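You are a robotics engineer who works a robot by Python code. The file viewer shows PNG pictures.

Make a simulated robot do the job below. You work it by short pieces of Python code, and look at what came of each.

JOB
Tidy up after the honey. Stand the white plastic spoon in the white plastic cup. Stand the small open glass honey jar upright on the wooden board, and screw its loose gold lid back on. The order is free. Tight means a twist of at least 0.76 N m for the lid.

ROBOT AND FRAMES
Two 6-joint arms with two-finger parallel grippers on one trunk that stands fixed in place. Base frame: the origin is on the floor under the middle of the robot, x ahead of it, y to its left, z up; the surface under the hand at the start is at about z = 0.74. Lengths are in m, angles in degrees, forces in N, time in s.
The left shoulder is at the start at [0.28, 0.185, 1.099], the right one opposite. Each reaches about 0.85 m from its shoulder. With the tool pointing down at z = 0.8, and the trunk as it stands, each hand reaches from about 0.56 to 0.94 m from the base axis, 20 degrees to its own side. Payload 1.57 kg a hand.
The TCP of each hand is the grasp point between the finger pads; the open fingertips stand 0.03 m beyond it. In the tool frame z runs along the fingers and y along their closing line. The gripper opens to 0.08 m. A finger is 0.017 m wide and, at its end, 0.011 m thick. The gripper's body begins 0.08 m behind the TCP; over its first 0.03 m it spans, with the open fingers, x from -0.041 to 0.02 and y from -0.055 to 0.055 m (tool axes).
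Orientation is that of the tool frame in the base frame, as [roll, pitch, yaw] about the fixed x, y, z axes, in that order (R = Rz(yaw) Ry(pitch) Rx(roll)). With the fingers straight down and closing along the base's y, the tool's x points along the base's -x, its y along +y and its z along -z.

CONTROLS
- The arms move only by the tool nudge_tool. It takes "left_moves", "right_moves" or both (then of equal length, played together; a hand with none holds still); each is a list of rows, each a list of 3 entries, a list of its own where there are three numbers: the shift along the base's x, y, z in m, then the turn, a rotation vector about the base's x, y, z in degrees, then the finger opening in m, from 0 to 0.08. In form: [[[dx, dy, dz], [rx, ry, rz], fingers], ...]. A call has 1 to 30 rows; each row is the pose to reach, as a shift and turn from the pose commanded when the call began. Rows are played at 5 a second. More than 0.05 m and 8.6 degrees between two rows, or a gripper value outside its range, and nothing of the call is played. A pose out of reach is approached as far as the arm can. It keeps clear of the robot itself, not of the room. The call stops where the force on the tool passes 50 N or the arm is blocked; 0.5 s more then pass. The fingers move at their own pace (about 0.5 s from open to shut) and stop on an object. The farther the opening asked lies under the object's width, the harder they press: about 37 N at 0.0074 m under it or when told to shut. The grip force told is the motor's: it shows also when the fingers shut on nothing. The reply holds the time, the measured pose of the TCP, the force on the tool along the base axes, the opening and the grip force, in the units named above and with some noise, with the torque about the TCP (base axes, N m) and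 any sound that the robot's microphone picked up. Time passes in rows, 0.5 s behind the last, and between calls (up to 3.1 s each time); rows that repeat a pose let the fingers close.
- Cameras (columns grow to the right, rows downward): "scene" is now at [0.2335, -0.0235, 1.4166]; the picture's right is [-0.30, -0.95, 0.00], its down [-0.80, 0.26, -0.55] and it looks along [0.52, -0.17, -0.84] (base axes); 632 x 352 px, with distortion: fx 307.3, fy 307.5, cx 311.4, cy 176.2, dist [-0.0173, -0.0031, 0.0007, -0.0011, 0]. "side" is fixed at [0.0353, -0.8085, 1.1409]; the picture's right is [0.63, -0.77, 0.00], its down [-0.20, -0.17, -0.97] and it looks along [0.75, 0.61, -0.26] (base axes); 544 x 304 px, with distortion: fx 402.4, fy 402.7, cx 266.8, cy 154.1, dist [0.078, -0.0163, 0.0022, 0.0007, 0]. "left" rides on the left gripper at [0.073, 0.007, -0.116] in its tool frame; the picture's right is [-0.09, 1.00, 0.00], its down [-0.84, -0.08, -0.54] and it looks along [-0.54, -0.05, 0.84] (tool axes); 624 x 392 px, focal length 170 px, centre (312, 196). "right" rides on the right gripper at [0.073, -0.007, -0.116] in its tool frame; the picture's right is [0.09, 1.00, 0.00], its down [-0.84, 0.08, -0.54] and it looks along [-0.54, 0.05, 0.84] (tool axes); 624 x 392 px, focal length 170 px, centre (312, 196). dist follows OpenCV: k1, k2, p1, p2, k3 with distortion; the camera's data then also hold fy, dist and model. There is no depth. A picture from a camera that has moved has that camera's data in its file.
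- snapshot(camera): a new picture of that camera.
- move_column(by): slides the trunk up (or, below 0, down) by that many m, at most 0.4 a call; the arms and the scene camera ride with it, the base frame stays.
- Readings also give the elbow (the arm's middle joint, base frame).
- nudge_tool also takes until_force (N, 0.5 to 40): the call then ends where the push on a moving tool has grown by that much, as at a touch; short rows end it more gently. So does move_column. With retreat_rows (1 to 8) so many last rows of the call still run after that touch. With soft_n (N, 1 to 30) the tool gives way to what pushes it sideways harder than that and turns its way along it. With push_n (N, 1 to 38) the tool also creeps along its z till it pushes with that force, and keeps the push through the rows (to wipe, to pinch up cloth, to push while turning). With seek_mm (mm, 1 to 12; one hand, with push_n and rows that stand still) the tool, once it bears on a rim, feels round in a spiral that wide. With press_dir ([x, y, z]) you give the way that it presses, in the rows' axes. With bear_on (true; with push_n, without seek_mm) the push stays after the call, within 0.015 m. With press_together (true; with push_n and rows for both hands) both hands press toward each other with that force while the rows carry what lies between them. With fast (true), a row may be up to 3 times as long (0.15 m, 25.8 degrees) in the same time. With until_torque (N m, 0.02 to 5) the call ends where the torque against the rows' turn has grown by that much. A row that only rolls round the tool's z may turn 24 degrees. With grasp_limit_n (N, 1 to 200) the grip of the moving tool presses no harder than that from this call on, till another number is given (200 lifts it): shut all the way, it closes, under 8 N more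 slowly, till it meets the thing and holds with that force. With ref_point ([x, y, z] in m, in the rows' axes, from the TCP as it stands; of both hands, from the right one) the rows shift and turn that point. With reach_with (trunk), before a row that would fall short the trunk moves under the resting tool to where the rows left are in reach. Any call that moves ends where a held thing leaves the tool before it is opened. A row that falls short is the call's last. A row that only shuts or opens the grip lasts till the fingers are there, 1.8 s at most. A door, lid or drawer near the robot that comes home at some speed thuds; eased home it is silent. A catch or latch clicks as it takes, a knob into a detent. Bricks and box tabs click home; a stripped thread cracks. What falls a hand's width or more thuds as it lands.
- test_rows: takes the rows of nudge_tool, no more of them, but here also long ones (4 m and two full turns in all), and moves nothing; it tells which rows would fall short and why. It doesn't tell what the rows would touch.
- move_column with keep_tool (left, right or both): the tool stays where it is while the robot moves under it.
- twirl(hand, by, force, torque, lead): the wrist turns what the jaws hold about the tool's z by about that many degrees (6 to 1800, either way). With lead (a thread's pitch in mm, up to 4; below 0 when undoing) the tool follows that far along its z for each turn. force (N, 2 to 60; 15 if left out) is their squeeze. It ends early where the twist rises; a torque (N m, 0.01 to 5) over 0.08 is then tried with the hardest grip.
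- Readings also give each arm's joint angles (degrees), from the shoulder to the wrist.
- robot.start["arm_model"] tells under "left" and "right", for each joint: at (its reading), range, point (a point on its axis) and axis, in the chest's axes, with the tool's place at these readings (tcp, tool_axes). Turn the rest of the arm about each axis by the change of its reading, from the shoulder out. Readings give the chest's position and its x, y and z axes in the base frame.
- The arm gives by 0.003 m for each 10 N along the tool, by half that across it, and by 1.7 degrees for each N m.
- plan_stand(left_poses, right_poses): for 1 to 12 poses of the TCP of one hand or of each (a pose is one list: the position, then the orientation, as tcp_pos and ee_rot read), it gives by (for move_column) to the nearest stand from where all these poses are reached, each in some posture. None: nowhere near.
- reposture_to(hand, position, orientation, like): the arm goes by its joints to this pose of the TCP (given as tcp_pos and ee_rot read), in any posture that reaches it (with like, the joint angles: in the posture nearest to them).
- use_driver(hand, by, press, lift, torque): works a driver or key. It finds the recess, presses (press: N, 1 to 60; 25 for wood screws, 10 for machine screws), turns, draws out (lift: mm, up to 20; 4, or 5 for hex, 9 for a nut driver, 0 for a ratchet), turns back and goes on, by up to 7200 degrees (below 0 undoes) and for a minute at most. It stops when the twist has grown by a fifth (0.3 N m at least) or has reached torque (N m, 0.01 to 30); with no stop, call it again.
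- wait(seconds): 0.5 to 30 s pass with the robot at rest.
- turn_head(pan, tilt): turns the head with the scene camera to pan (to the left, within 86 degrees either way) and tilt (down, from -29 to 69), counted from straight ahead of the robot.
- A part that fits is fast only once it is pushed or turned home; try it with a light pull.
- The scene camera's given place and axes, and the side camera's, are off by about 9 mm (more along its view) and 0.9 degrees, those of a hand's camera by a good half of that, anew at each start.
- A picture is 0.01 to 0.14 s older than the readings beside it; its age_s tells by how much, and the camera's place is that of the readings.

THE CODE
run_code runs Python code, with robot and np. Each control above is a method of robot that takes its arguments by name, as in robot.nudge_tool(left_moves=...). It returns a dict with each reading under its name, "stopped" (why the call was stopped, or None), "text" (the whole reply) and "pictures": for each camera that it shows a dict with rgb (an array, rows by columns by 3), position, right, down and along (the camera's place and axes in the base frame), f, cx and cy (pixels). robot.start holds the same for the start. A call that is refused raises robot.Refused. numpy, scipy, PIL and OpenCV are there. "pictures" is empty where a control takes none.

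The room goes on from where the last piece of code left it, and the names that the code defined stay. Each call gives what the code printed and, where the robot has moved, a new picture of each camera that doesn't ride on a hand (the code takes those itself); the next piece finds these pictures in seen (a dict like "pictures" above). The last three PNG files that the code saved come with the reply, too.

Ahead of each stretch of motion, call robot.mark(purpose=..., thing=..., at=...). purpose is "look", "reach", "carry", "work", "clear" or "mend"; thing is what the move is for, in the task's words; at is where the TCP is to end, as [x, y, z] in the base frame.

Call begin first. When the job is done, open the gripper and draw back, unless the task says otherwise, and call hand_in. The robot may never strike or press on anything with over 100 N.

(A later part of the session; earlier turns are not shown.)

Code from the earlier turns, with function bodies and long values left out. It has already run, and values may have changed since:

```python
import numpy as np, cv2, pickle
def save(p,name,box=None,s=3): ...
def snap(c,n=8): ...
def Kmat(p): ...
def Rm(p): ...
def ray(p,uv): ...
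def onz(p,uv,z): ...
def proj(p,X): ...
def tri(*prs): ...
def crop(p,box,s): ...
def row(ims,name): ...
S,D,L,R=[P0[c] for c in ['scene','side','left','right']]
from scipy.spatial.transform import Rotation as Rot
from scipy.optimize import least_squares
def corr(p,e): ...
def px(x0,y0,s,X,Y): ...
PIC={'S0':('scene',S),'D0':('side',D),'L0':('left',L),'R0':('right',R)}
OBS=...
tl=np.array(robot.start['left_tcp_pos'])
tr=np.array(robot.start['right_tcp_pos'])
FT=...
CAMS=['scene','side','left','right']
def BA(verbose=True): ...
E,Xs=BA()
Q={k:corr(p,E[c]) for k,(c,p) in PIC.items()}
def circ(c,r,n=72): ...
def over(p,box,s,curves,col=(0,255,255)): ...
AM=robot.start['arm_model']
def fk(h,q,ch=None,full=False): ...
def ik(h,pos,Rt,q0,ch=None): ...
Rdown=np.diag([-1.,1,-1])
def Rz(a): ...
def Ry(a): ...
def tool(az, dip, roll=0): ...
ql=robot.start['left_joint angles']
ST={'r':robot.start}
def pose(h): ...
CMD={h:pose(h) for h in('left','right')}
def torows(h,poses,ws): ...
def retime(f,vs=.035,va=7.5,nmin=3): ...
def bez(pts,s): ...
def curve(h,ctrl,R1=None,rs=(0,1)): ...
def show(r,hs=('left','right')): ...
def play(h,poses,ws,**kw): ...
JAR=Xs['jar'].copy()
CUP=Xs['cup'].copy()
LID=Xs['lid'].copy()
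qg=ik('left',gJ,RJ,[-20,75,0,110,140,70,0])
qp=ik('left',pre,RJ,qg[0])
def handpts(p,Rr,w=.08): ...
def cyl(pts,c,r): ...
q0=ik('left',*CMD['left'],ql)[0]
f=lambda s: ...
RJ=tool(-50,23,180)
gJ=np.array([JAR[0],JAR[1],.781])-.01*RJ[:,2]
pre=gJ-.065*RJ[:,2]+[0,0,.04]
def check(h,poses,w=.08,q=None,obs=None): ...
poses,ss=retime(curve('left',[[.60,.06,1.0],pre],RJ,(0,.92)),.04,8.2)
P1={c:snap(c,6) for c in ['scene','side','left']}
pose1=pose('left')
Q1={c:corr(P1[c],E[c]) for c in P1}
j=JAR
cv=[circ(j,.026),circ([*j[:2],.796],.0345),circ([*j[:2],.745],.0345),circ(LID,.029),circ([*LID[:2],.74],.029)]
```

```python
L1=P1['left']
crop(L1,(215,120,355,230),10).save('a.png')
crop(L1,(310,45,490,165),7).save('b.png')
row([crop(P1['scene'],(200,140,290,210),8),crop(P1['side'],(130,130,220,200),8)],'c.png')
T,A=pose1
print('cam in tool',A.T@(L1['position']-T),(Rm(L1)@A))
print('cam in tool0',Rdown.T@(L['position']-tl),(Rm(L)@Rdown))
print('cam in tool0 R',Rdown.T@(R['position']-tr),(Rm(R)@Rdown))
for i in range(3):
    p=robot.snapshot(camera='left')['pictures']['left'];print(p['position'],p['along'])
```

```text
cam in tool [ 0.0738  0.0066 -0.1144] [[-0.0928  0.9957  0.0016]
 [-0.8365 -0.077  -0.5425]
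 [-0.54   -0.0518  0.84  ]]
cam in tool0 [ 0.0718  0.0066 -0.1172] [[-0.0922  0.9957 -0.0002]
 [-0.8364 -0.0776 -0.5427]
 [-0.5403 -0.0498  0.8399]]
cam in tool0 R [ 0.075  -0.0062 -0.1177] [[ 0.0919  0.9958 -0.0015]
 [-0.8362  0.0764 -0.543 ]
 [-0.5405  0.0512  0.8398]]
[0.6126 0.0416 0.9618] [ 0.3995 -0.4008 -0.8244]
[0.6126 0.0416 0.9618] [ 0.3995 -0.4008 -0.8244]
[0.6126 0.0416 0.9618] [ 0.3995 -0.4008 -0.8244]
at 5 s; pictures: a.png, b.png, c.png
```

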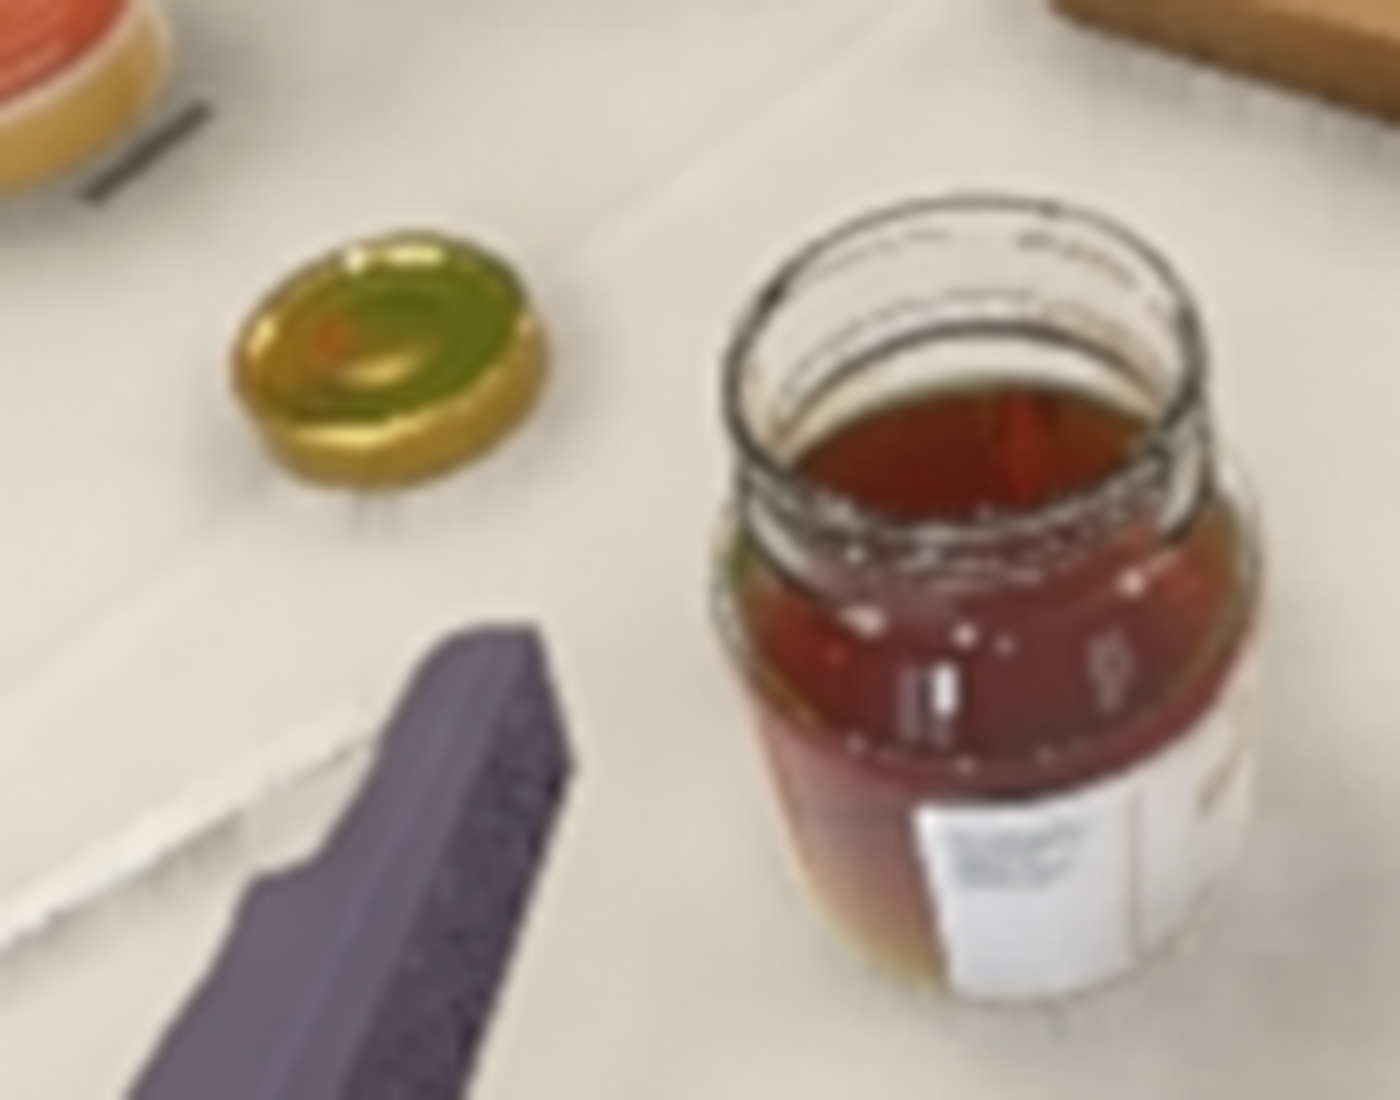

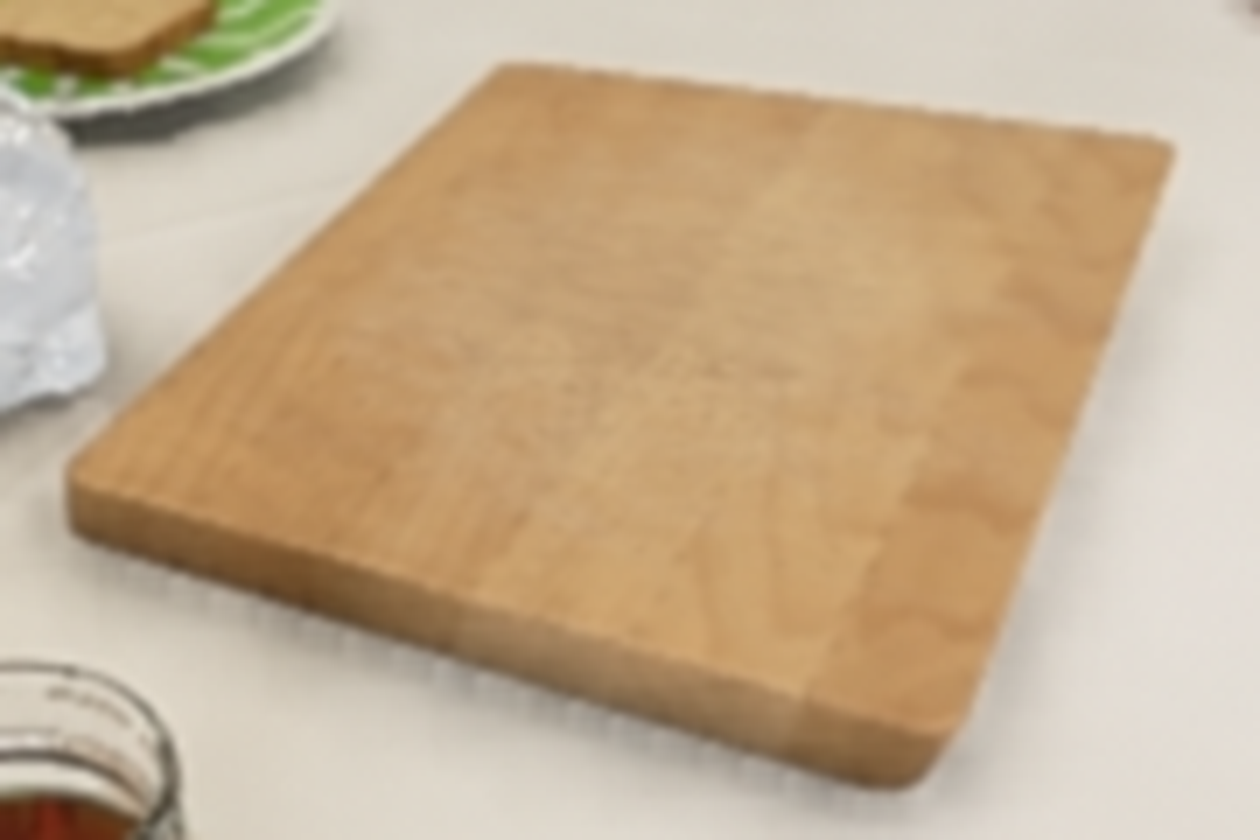

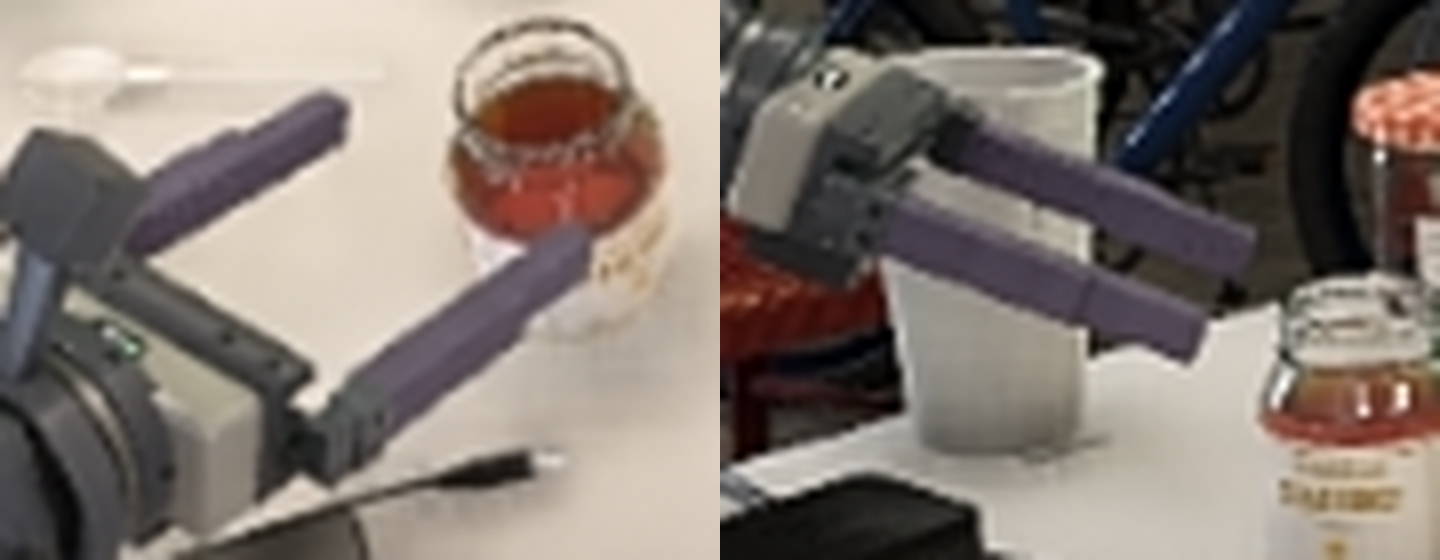

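```python
MNT={'left':(np.array([.073,.007,-.116]),np.array([[-.0922,.9957,0],[-.8364,-.0774,-.5427],[-.5403,-.05,.8399]])),
     'right':(np.array([.073,-.007,-.116]),np.array([[.0922,.9957,0],[-.8364,.0774,-.5427],[-.5403,.05,.8399]]))}
def onhand(p,h,ps):
    q=dict(p);T,A=ps;q['position']=T+A@MNT[h][0];q['right'],q['down'],q['along']=MNT[h][1]@A.T;return q
pl0=(tl,fk('left',AM['left']['at'])[1]);pr0=(tr,fk('right',AM['right']['at'])[1])
PIC['L0']=('left',onhand(L,'left',pl0));PIC['R0']=('right',onhand(R,'right',pr0));PIC['L1']=('left',onhand(L1,'left',pose1))
FT2=[(k,(pl0 if t is tl else pr0),-sx,sy,uv,s) for k,t,sx,sy,uv,s in FT]
FT2+=[('D0',pose1,1,1,px(130,130,8,1209-720,316),1),('D0',pose1,-1,1,px(130,130,8,1194-720,362),1),('D0',pose1,1,-1,px(130,130,8,1258-720,234),1),('D0',pose1,-1,-1,px(130,130,8,1245-720,277),1),
 ('S0',pose1,1,1,px(200,140,8,594,237),1),('S0',pose1,-1,1,px(200,140,8,588,274),1),('S0',pose1,1,-1,px(200,140,8,351,104),1),('S0',pose1,-1,-1,px(200,140,8,346,140),1)]
OBS['A']['L1']=px(310,45,7,56,475);OBS['B']['L1']=px(310,45,7,503,59);OBS['C']['L1']=px(310,45,7,1180,139);OBS['Dd']['L1']=px(310,45,7,952,750)
OBS['lid']['L1']=px(215,120,10,385,333);OBS['mark']['L1']=px(215,120,10,148,154);OBS['plug']['L1']=px(230,150,7,830,664)
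OBS.pop('jar')
CIR={'jar':(np.r_[JAR,.026],{'L1':[px(215,120,10,*a) for a in((724,385),(752,300),(840,228),(980,193),(1110,228),(1180,295),(1203,365),(1170,460),(765,480))],
 'S0':[px(200,140,8,*a) for a in((452,95),(475,45),(545,15),(605,42),(632,95),(478,142))],
 'L0':[px(190,140,8,*a) for a in((180,380),(205,437),(280,467),(335,443),(357,395),(205,330))],
 'D0':[px(135,125,12,*a) for a in((786,515),(830,482),(905,470),(985,478),(1026,505))]})}
def BA(verbose=True):
    names=list(OBS);cn=list(CIR)
    X0=[tri(*[(PIC[k][1],uv) for k,uv in OBS[n].items()])[0] for n in names]
    o2=27+3*len(names)
    def res(x,rep=False):
        E={c:x[6*i:6*i+6] for i,c in enumerate(CAMS)}
        g=x[24:27]
        Q={k:corr(p,E[c]) for k,(c,p) in PIC.items()}
        r=[]
        for c in CAMS:
            s=1 if c in('scene','side') else .55
            r+=list(E[c][:3]/(np.array([.007,.007,.01])*s))+list(E[c][3:]/np.radians(.7*s))
        r+=list(g/.0015)
        for i,n in enumerate(names):
            X=x[27+3*i:30+3*i]
            for k,uv in OBS[n].items():
                d=proj(Q[k],X)[0]-uv; r+=list(d/.5)
                if rep and np.abs(d).max()>.8: print(n,k,d)
        for i,n in enumerate(cn):
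            C=x[o2+4*i:o2+4*i+4]
            for k,uvs in CIR[n][1].items():
                u=proj(Q[k],circ(C,C[3],181));a=u[:-1];b=u[1:];m=(a+b)/2
                for uv in uvs:
                    jj=np.argmin(np.linalg.norm(m-uv,axis=1));t=b[jj]-a[jj];w=np.array(uv)-a[jj]
                    d=(t[0]*w[1]-t[1]*w[0])/np.linalg.norm(t);r.append(d/.6)
                    if rep and abs(d)>.8:print('cir',n,k,uv,d)
        for k,(T,A),sx,sy,uv,s in FT2:
            d=proj(Q[k],T+A@[sx*(.0085+g[0]),sy*(.0401+g[1]),.03+g[2]])[0]-uv; r+=list(d/s/.6)
            if rep and np.abs(d).max()>.8: print('ft',k,sx,sy,d)
        return np.array(r)
    sol=least_squares(res,np.r_[np.zeros(27),np.ravel(X0),np.ravel([CIR[n][0] for n in cn])],x_scale=.01,loss='soft_l1',f_scale=2,max_nfev=30)
    x=sol.x; res(x,verbose)
    sd=np.sqrt(np.diag(np.linalg.inv(sol.jac.T@sol.jac)))
    E={c:x[6*i:6*i+6] for i,c in enumerate(CAMS)}
    Xs={n:x[27+3*i:30+3*i] for i,n in enumerate(names)}
    for i,n in enumerate(cn): Xs[n]=x[o2+4*i:o2+4*i+4]
    if verbose:
        print('cost',sol.cost,len(sol.fun))
        for c in CAMS: print(c,E[c][:3],np.degrees(E[c][3:]))
        print('g',x[24:27])
        for i,n in enumerate(names): print(n,Xs[n],sd[27+3*i:30+3*i])
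        for i,n in enumerate(cn): print(n,Xs[n],sd[o2+4*i:o2+4*i+4])
    return E,Xs
E,Xs=BA()
Q={k:corr(p,E[c]) for k,(c,p) in PIC.items()}
j=Xs['jar'];l=Xs['lid']
cv=[circ(j,j[3]),circ([*j[:2],.796],.0345),circ([*j[:2],.745],.0345),circ(l,.029),circ([*l[:2],l[2]-.013],.029)]
over(Q['L1'],(215,120,355,230),10,cv).save('a.png')
```

```text
cir jar L1 (332.5, 149.0) -0.9269095818852676
cir jar L0 (234.125, 188.875) 1.6607029990712976
ft D0 1 1 [-0.9483 -0.1736]
ft S0 1 1 [-2.7999 -2.0303]
ft S0 -1 1 [-2.8975 -1.3751]
cost 54.80676955770944 191
scene [ 0.0005 -0.0065 -0.0093] [0.4832 0.2011 0.2691]
side [ 0.0098  0.0022 -0.003 ] [ 0.0352 -0.4895  0.2223]
left [-0.0027 -0.0076  0.0014] [-0.186   0.4551  0.4457]
right [-0.0023 -0.0002  0.0028] [ 0.0102  0.0112 -0.4199]
g [-0.0008  0.0013 -0.0008]
lid [ 0.8683 -0.0801  0.7541] [0.0016 0.0009 0.0015]
cup [0.7237 0.1516 0.8776] [0.0013 0.0009 0.0015]
jam [0.9311 0.1143 0.8352] [0.0022 0.0012 0.0018]
A [ 0.8332 -0.2386  0.7628] [0.0013 0.0011 0.0013]
B [ 0.8533 -0.5965  0.7622] [0.0015 0.0018 0.0014]
C [ 0.6064 -0.6102  0.7605] [0.0011 0.0016 0.0014]
Dd [ 0.5875 -0.2516  0.7607] [0.0008 0.001  0.0012]
plug [ 0.6373 -0.0351  0.7456] [0.0007 0.0007 0.0014]
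mark [ 0.9774 -0.0984  0.7403] [0.0035 0.0013 0.0026]
mark2 [0.7276 0.1152 0.7405] [0.0027 0.0018 0.0039]
jar [ 0.712  -0.0663  0.8361  0.0267] [0.0007 0.0007 0.0009 0.0003]
at 5 s; pictures: a.png
```

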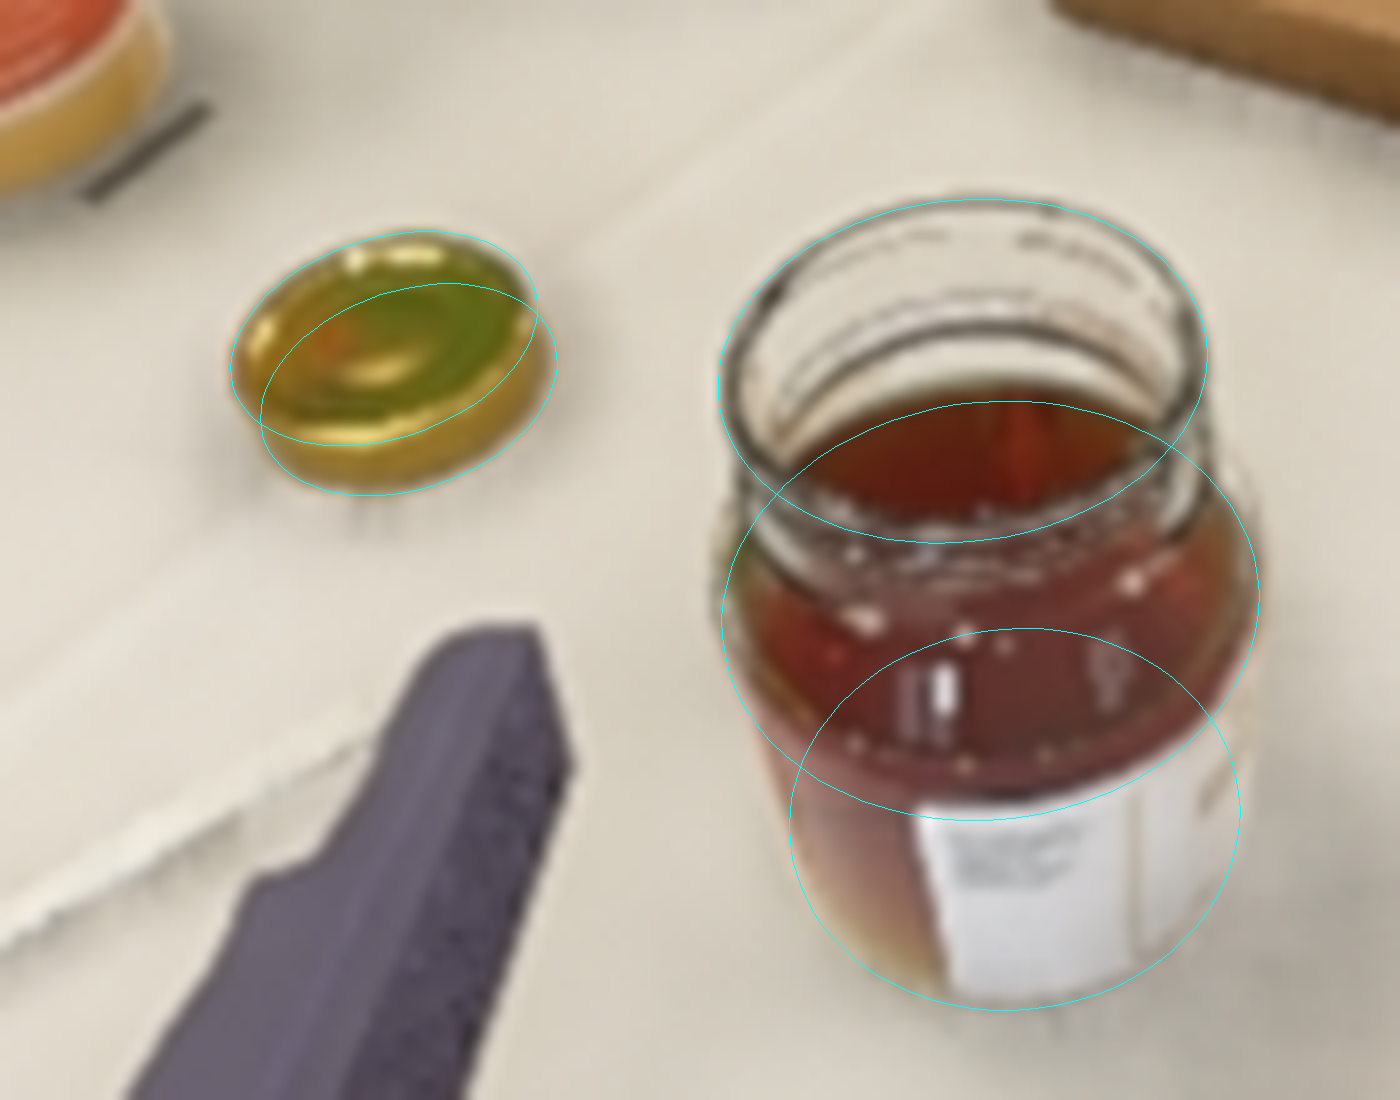

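```python
FT2=[f for f in FT2 if not(f[0]=='S0' and f[1] is pose1 and f[3]==1)]
JAR=Xs['jar'][:3].copy();LID=Xs['lid'].copy();CUP=Xs['cup'].copy();CIR['jar']=(Xs['jar'],CIR['jar'][1])
gJ=np.array([JAR[0],JAR[1],.782])-.01*RJ[:,2]+[.0003,0,0]
poses,ss=retime(curve('left',[gJ-.025*RJ[:,2]+[0,0,.006],gJ]),.018)
robot.mark(purpose='reach',thing='honey jar',at=gJ.tolist())
r=play('left',poses+[poses[-1]]*2,[.08]*len(poses)+[.074,0.])
P2={c:snap(c,6) for c in ['scene','side','left']};pose2=pose('left')
L2=onhand(P2['left'],'left',pose2)
j=Xs['jar']
cv=[circ(j,j[3]),circ([*j[:2],.796],.0345),circ([*j[:2],.745],.0345)]
over(corr(L2,E['left']),(112,0,512,330),3,cv).save('a.png')
over(corr(P2['side'],E['side']),(90,120,270,230),7,cv).save('b.png')
```

```text
t 7.9 stopped None
left tcp_pos=[0.7079, -0.0602, 0.7851] ee_rot=[179.7, -66.9, -50.0] wrist_force=[-0.3, -0.2, 0.1] ft_torque=[-0.02, 0.01, 0.01] width=0.068 gripper_force=36.8 joint angles=[-16.2, 72.0, 0.0, 118.1, 147.9, 75.4, -5.7]
right tcp_pos=[0.5574, -0.2461, 1.1214] ee_rot=[-180.0, 0.0, -179.9] wrist_force=[0.4, 0.5, 1.4] ft_torque=[0.01, -0.03, -0.01] width=0.0803 gripper_force=0.0 joint angles=[12.4, -5.8, 0.0, 119.1, 0.0, 66.7, -12.4]
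{"left joints allow a turn about the tool's z of": [160.0, -170.0], 'chest position': [0.2799, -0.0003, 1.0986]}
at 8 s; pictures: scene, side, a.png, b.png
```

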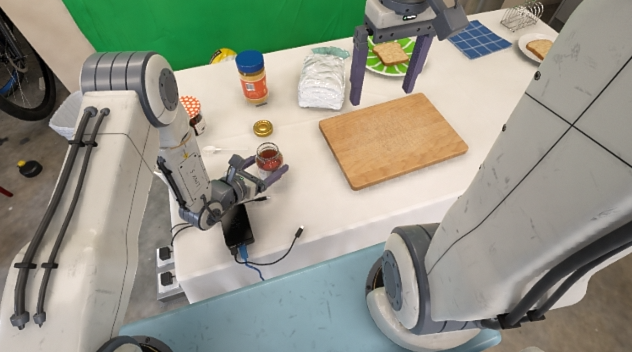

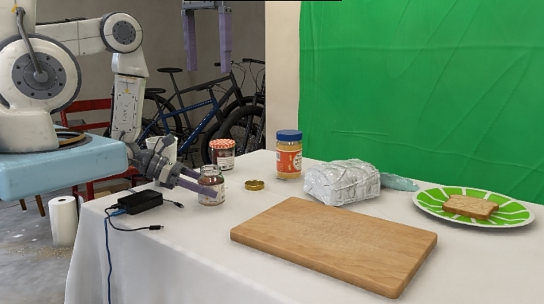

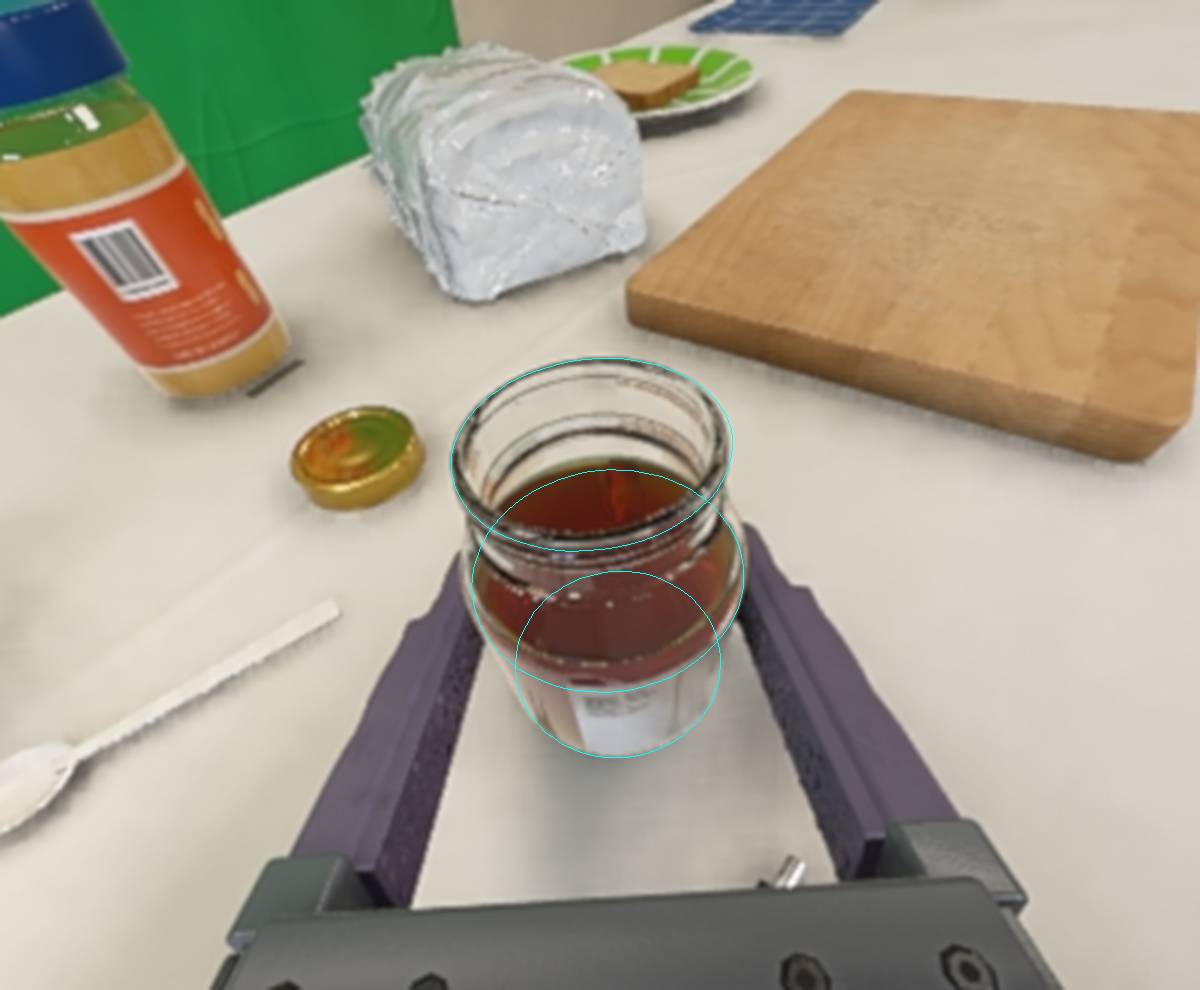

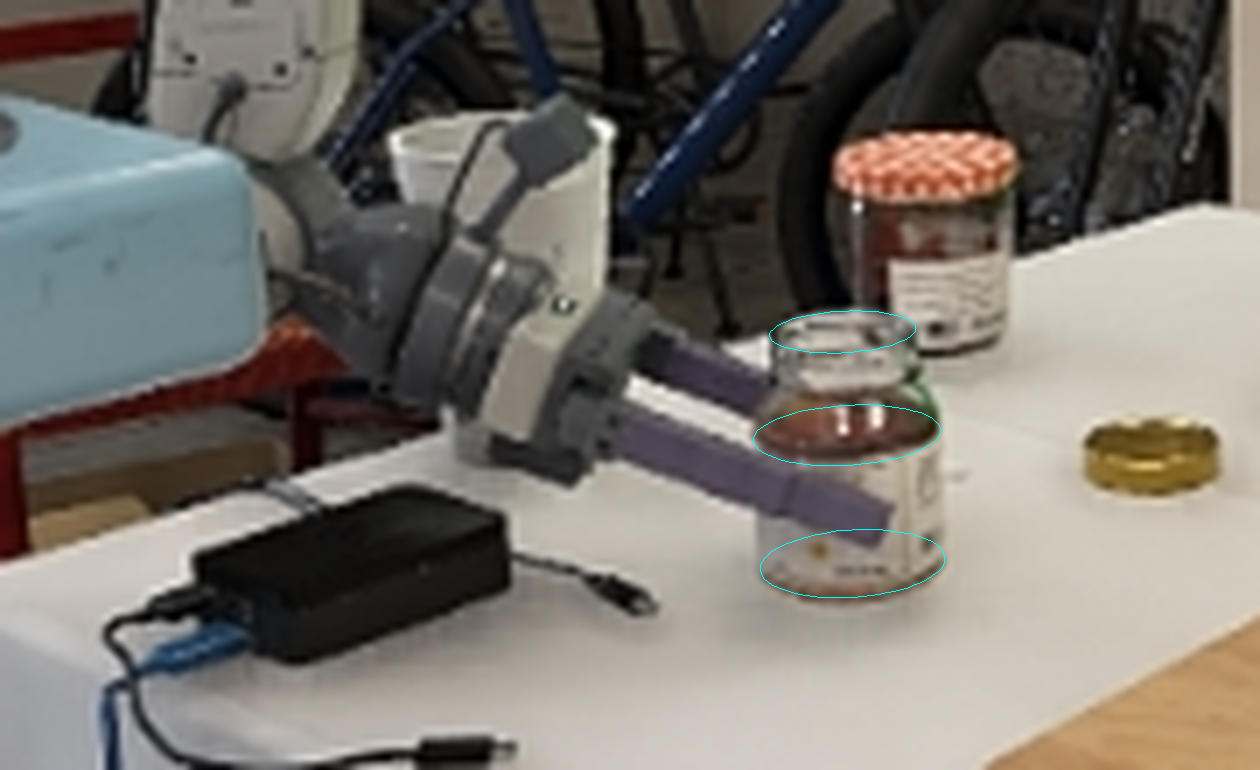

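```python
print('PB',tri((Q['S0'],(249.3,58.5)),(Q['D0'],(288.8,132))))
RL=tool(100,90)
gL=np.array([LID[0],LID[1],.7735])
preL=gL+[0,0,.05]
poses,ss=retime(curve('right',[[.80,-.16,1.03],preL+[-.005,-.005,.08],preL],RL,(0,.85)),.04,8.2)
check('right',poses)
print(len(poses));print(robot.test_rows(right_moves=torows('right',poses+[(gL,RL)],.08))['text'])
```

```text
PB (array([ 1.0182, -0.0926,  0.8808]), [0.0007, 0.0007])
[ 0.573  -0.2404  1.1154] [ 11  -3   0 117   0  66 -13] e0.00 cup 0.383 jar 0.288 zmin 1.085
[ 0.6045 -0.2286  1.1023] [  8   3   0 114   0  64 -16] e0.00 cup 0.359 jar 0.264 zmin 1.072
[ 0.6383 -0.2152  1.0866] [  5   9   0 109   0  62 -19] e0.00 cup 0.332 jar 0.238 zmin 1.057
[ 0.6711 -0.2012  1.0694] [  2  15   0 104   0  61 -24] e0.00 cup 0.307 jar 0.213 zmin 1.039
[ 0.7028 -0.1868  1.0506] [  0  21   0  99   0  60 -29] e0.00 cup 0.283 jar 0.189 zmin 1.021
[ 0.7332 -0.1718  1.03  ] [ -2  28   0  93   0  59 -34] e0.00 cup 0.261 jar 0.165 zmin 1.000
[ 0.7611 -0.157   1.008 ] [ -3  34   0  87   0  59 -41] e0.00 cup 0.241 jar 0.143 zmin 0.978
[ 0.7852 -0.1431  0.9859] [ -5  40   0  81   0  60 -48] e0.00 cup 0.225 jar 0.121 zmin 0.956
[ 0.8057 -0.1303  0.9639] [ -6  45   0  75   0  60 -54] e0.00 cup 0.213 jar 0.101 zmin 0.934
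[ 0.8228 -0.1186  0.942 ] [ -7  51   0  69   0  60 -62] e0.00 cup 0.206 jar 0.083 zmin 0.912
[ 0.8368 -0.1083  0.9206] [ -8  55   0  64   0  61 -69] e0.00 cup 0.202 jar 0.070 zmin 0.891
[ 0.8479 -0.0993  0.8996] [ -9  60   0  59   0  61 -76] e0.00 cup 0.198 jar 0.061 zmin 0.870
[ 0.8564 -0.0919  0.8793] [ -9  64   0  54   0  62 -84] e0.00 cup 0.190 jar 0.060 zmin 0.849
[ 0.8625 -0.0861  0.8596] [-10  68   0  51   0  62 -90] e0.00 cup 0.185 jar 0.064 zmin 0.830
[ 0.8672 -0.0813  0.8358] [-10  72   0  47   0  62 -90] e0.00 cup 0.175 jar 0.068 zmin 0.806
[ 0.8683 -0.0801  0.8235] [-10  74   0  45   0  61 -90] e0.00 cup 0.172 jar 0.069 zmin 0.793
16
every row is in reach
at 8 s; pictures: scene, side
```

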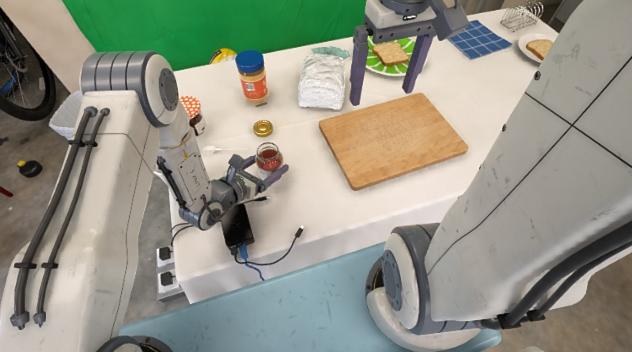

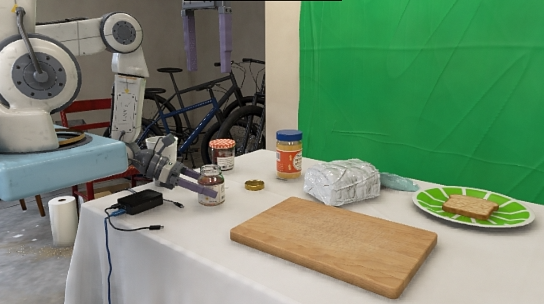

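```python
robot.mark(purpose='reach',thing='gold lid',at=gL.tolist())
r=play('right',poses,.076)
P3={c:snap(c,6) for c in ['side','left','right']};pose3l=pose('left');pose3=pose('right')
L3=onhand(P3['left'],'left',pose3l);R3=onhand(P3['right'],'right',pose3)
def tips(ps,w):
    T,A=ps;return [np.array([T+A@[sx*.0077,sy*(w/2+.0013),.0292] for sx in(-1,1)]) for sy in(-1,1)]
l=Xs['lid']
cv=[circ(j,j[3]),circ(l,.0285),circ([*l[:2],.741],.0285)]+tips(pose3,r['right_width'])
over(corr(R3,E['right']),(200,110,540,330),4,cv).save('a.png')
over(corr(L3,E['left']),(150,40,380,230),5,cv).save('b.png')
```

```text
t 11.6 stopped None
left tcp_pos=[0.7072, -0.0606, 0.7859] ee_rot=[179.7, -66.9, -50.0] wrist_force=[-0.1, 0.5, -0.3] ft_torque=[0.03, 0.0, 0.02] width=0.068 gripper_force=37.3 joint angles=[-16.3, 71.9, 0.0, 118.1, 147.9, 75.3, -5.7]
right tcp_pos=[0.8663, -0.0804, 0.8247] ee_rot=[-179.9, -0.1, -80.1] wrist_force=[0.7, 0.1, 0.0] ft_torque=[0.01, -0.02, -0.01] width=0.0759 gripper_force=0.0 joint angles=[-10.1, 72.9, 0.0, 46.3, -0.1, 60.7, -89.8]
{"right joints allow a turn about the tool's z of": [260.0, -80.0], 'chest position': [0.2799, -0.0003, 1.0986]}
at 12 s; pictures: scene, side, a.png, b.png
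```

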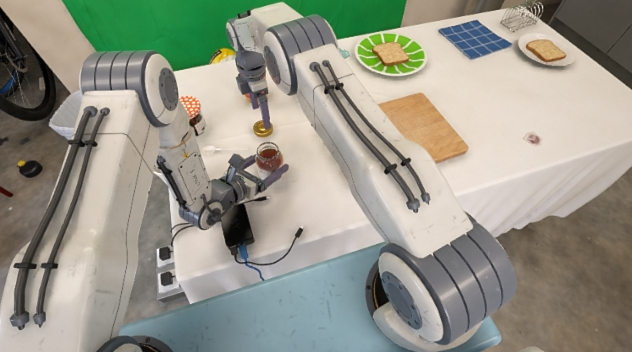

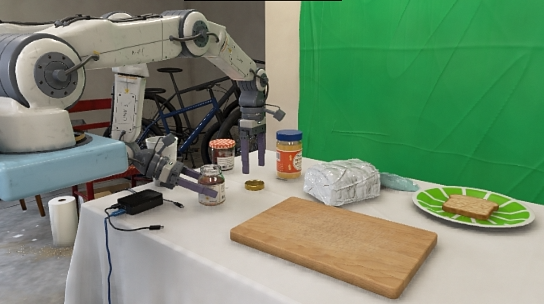

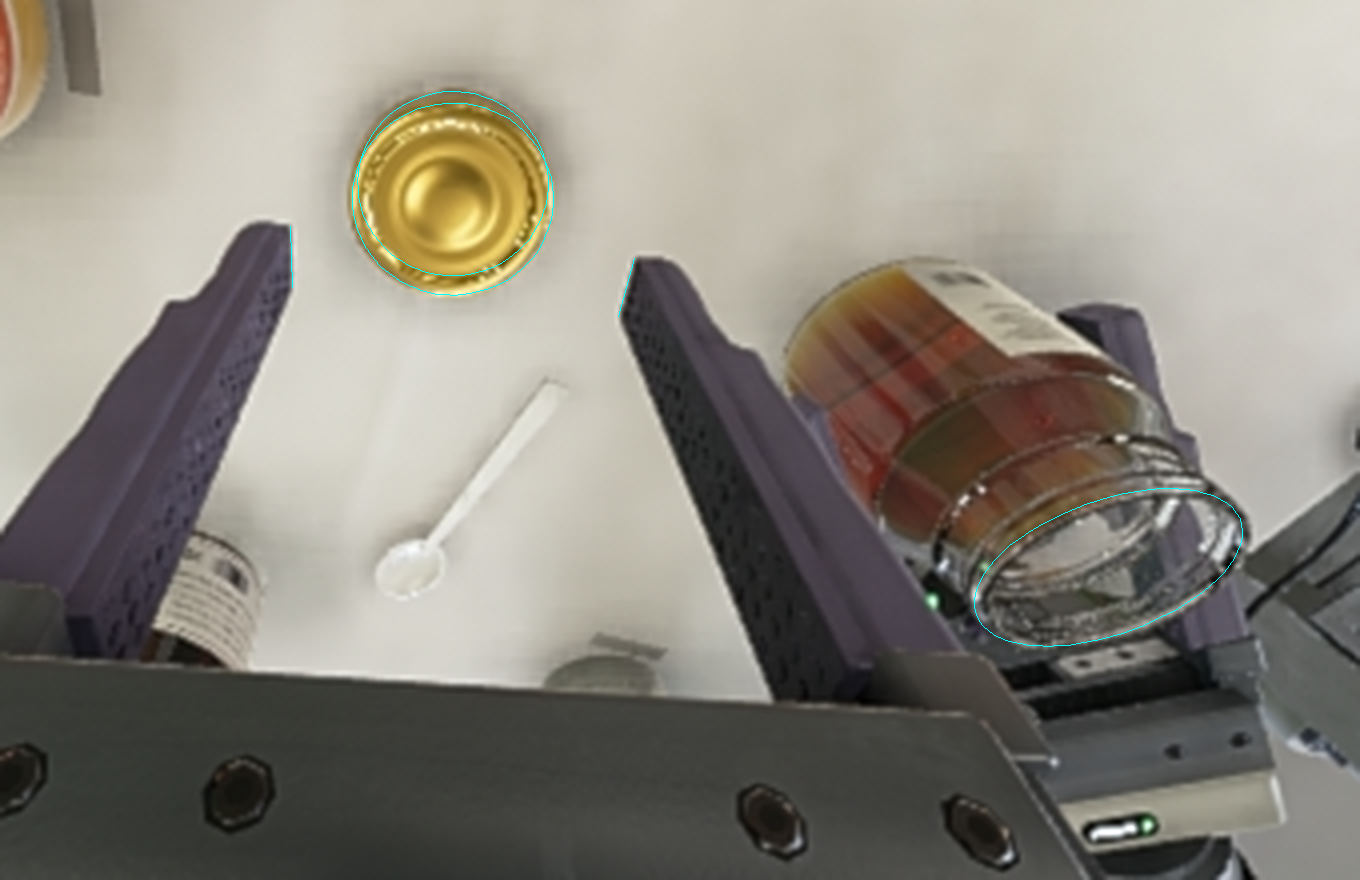

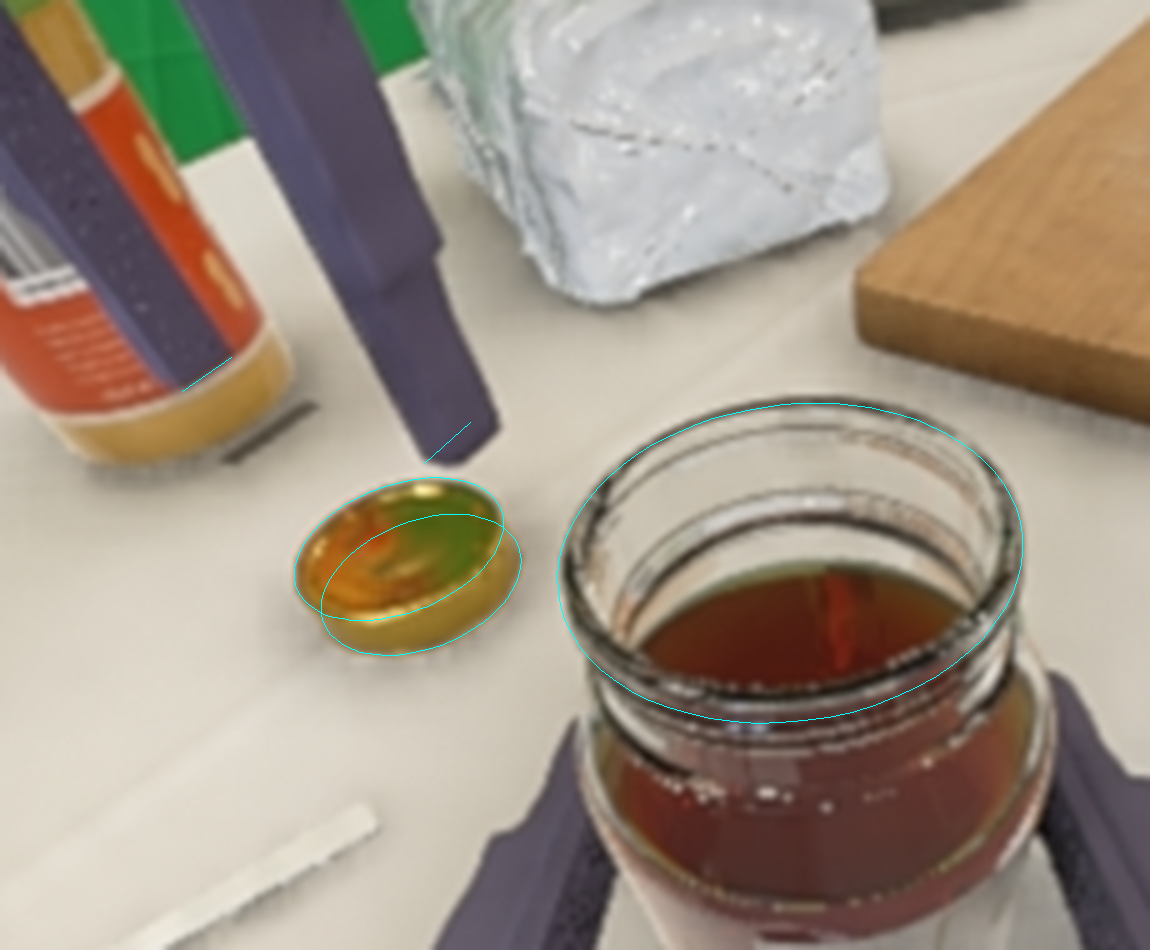

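```python
gL=np.array([LID[0]+.0012,LID[1],.7730])
poses,ss=retime(curve('right',[gL]),.015)
robot.mark(purpose='reach',thing='gold lid',at=gL.tolist())
r=play('right',poses+[poses[-1]]*2,list(np.linspace(.076,.070,len(poses)))+[.064,0.])
P4={c:snap(c,6) for c in ['side','left','right']};pose4l=pose('left');pose4=pose('right')
L4=onhand(P4['left'],'left',pose4l);R4=onhand(P4['right'],'right',pose4)
T,A=pose4
def lidm(ps,zt=.019,zb=.032,off=(0,0)):
    T,A=ps;return [T+circ([off[0],off[1],z],.0285)@A.T for z in(zt,zb)]
cv=lidm(pose4)+tips(pose4,r['right_width'])
over(corr(R4,E['right']),(250,130,380,240),9,cv).save('a.png')
over(corr(L4,E['left']),(180,100,290,190),10,cv).save('b.png')
```

```text
t 14.2 stopped None
left tcp_pos=[0.7072, -0.0606, 0.7859] ee_rot=[179.7, -66.9, -50.0] wrist_force=[0.3, 1.2, 0.6] ft_torque=[0.03, 0.01, 0.01] width=0.068 gripper_force=36.7 joint angles=[-16.3, 71.9, 0.0, 118.1, 147.9, 75.3, -5.7]
right tcp_pos=[0.8693, -0.0793, 0.7722] ee_rot=[179.7, -0.1, -80.1] wrist_force=[-0.5, -0.5, 0.0] ft_torque=[-0.02, -0.01, -0.01] width=0.058 gripper_force=37.0 joint angles=[-10.2, 81.3, 0.0, 38.9, -0.1, 60.0, -89.6]
{"right joints allow a turn about the tool's z of": [260.0, -80.0], 'chest position': [0.2799, -0.0003, 1.0986]}
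at 14 s; pictures: scene, side, a.png, b.png
```

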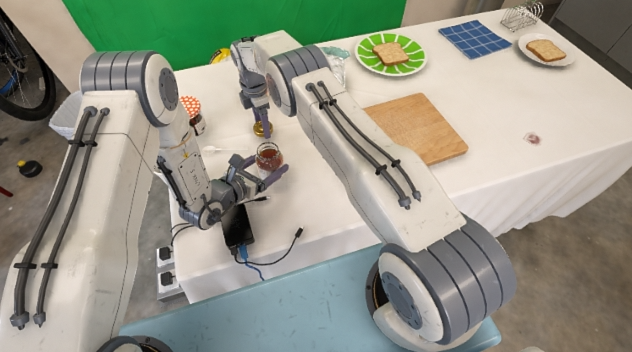

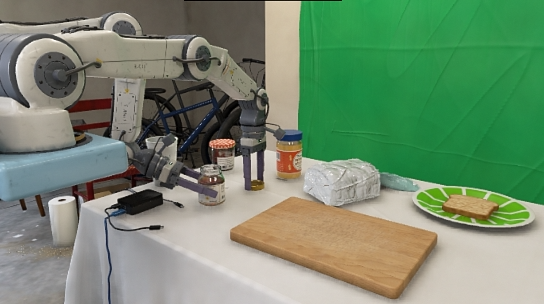

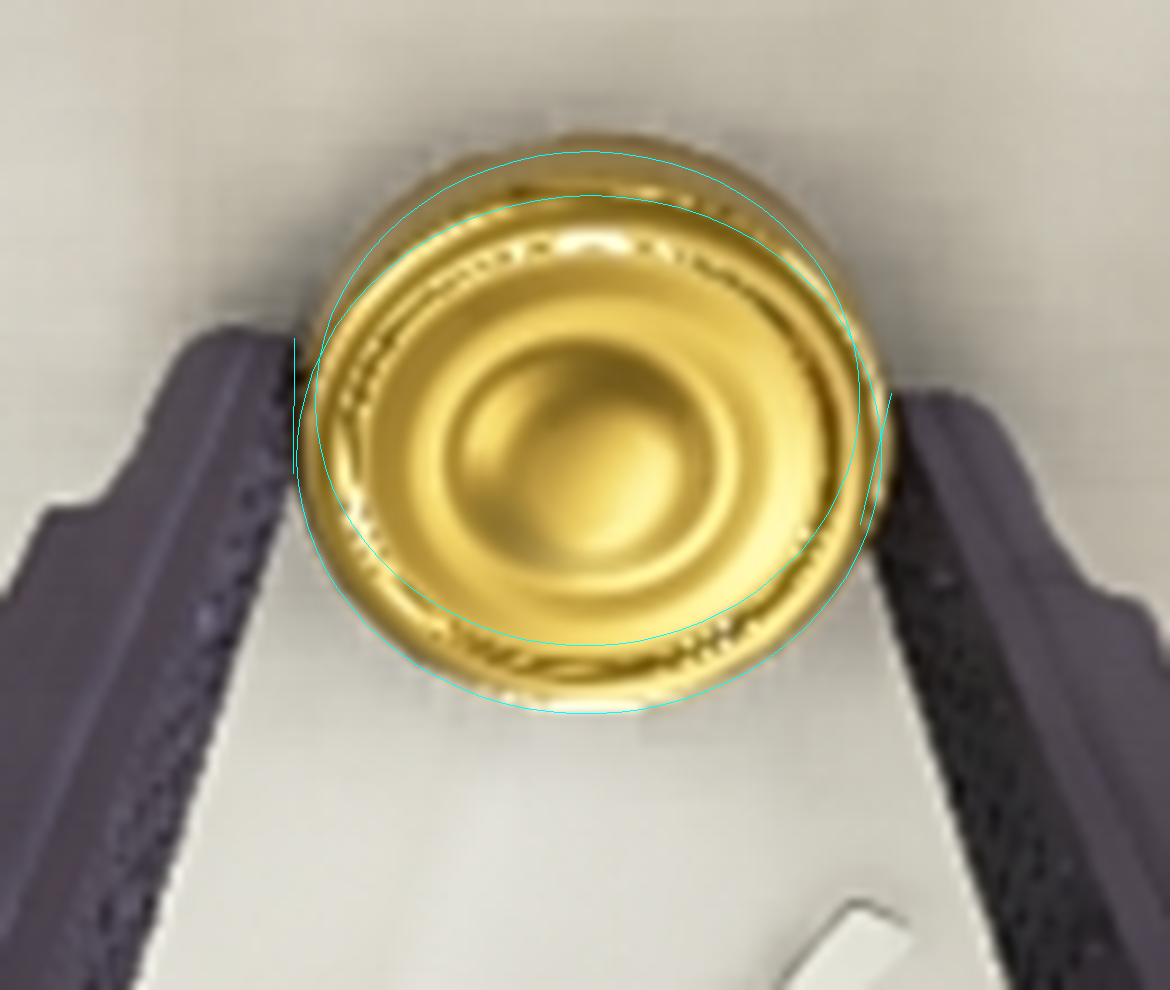

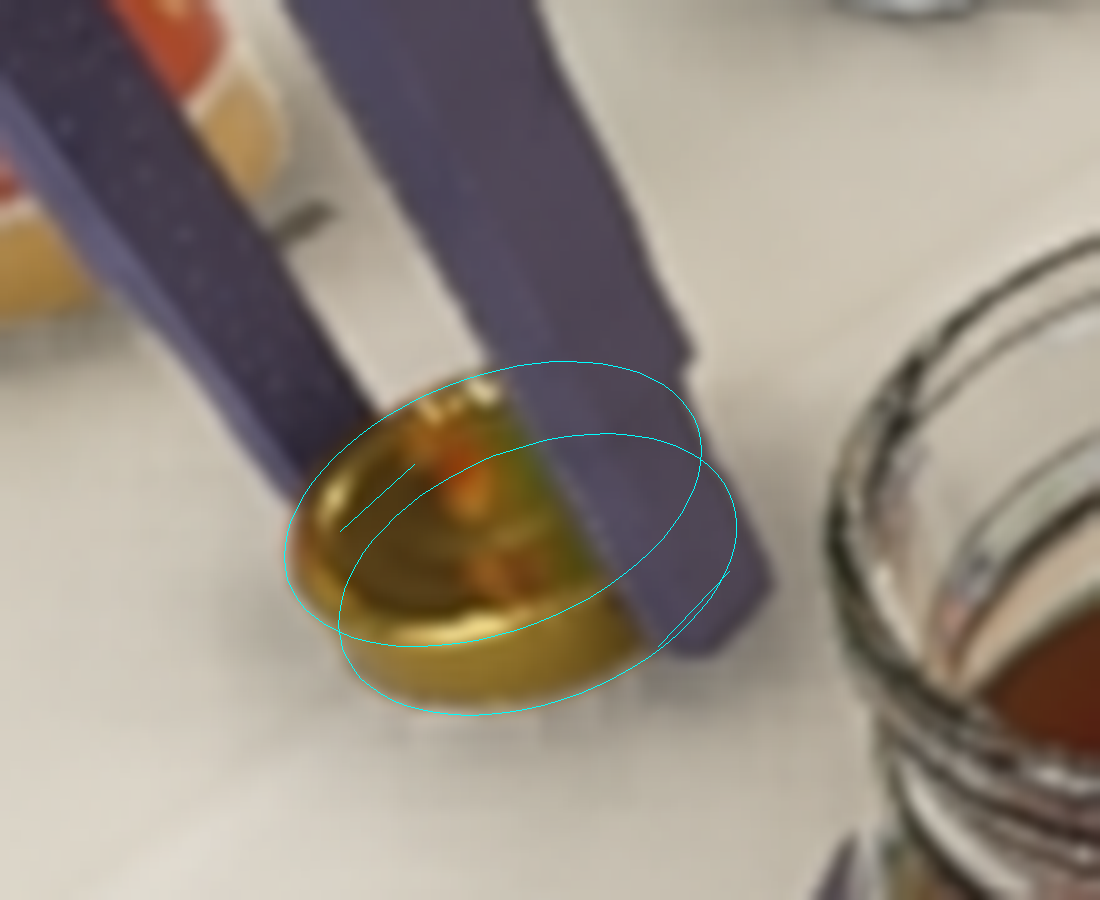

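```python
RS=tool(182,90)
ov=np.array([JAR[0]-.0003,JAR[1]-.0002,.8765])
poses,ss=retime(curve('right',[gL+[0,0,.10],[.82,-.076,.925],ov+[0,0,.055],ov],RS,(.06,.92)),.03,8.2)
for p,_ in poses: print(p,round(float(np.linalg.norm(p[:2]-JAR[:2])),3))
t=robot.test_rows(right_moves=torows('right',poses,0.))['text'];print(t)
assert 'every row is in reach' in t
robot.mark(purpose='carry',thing='gold lid',at=[JAR[0],JAR[1],.86])
r=play('right',poses,0.)
P5={c:snap(c,6) for c in ['side','left','right']};pose5l=pose('left');pose5=pose('right')
L5=onhand(P5['left'],'left',pose5l);R5=onhand(P5['right'],'right',pose5)
def lidm(ps,zt=.019,zb=.031,off=(0.0007,0)):
    T,A=ps;return [T+circ([off[0],off[1],z],.0293)@A.T for z in(zt,zb)]
cv=lidm(pose5)+[circ(j,j[3]),circ([*j[:2],.799],.035)]
row([over(corr(R5,E['right']),(260,110,370,230),6,cv),over(corr(P5['side'],E['side']),(180,140,240,210),10,cv)],'a.png')
over(corr(L5,E['left']),(220,50,400,220),6,cv).save('b.png')
```

```text
[ 0.8692 -0.0801  0.7856] 0.158
[ 0.8665 -0.0798  0.8106] 0.155
[ 0.8598 -0.0793  0.836 ] 0.148
[ 0.8496 -0.0784  0.8577] 0.138
[ 0.8361 -0.0773  0.8758] 0.125
[ 0.82   -0.0759  0.8902] 0.108
[ 0.8019 -0.0743  0.9009] 0.09
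[ 0.7827 -0.0727  0.9079] 0.071
[ 0.7635 -0.071   0.9109] 0.052
[ 0.7453 -0.0694  0.9099] 0.033
[ 0.7296 -0.068   0.9048] 0.018
[ 0.7186 -0.0671  0.8962] 0.007
[ 0.7128 -0.0666  0.8851] 0.001
[ 0.7117 -0.0665  0.8765] 0.0
every row is in reach
t 17.5 stopped None
left tcp_pos=[0.7072, -0.0606, 0.7859] ee_rot=[179.7, -66.9, -50.0] wrist_force=[0.7, 0.1, -0.5] ft_torque=[0.02, -0.03, 0.0] width=0.068 gripper_force=37.2 joint angles=[-16.3, 71.9, 0.0, 118.1, 147.9, 75.3, -5.7]
right tcp_pos=[0.7112, -0.0665, 0.8747] ee_rot=[179.8, 0.1, 2.0] wrist_force=[0.2, -0.5, -0.4] ft_torque=[0.02, 0.02, -0.03] width=0.058 gripper_force=37.1 joint angles=[-15.5, 42.5, 0.0, 102.0, -0.1, 35.6, -166.4]
{"right joints allow a turn about the tool's z of": [340.0, 0.0], 'chest position': [0.28, -0.0003, 1.0986]}
at 17 s; pictures: scene, side, a.png, b.png
```

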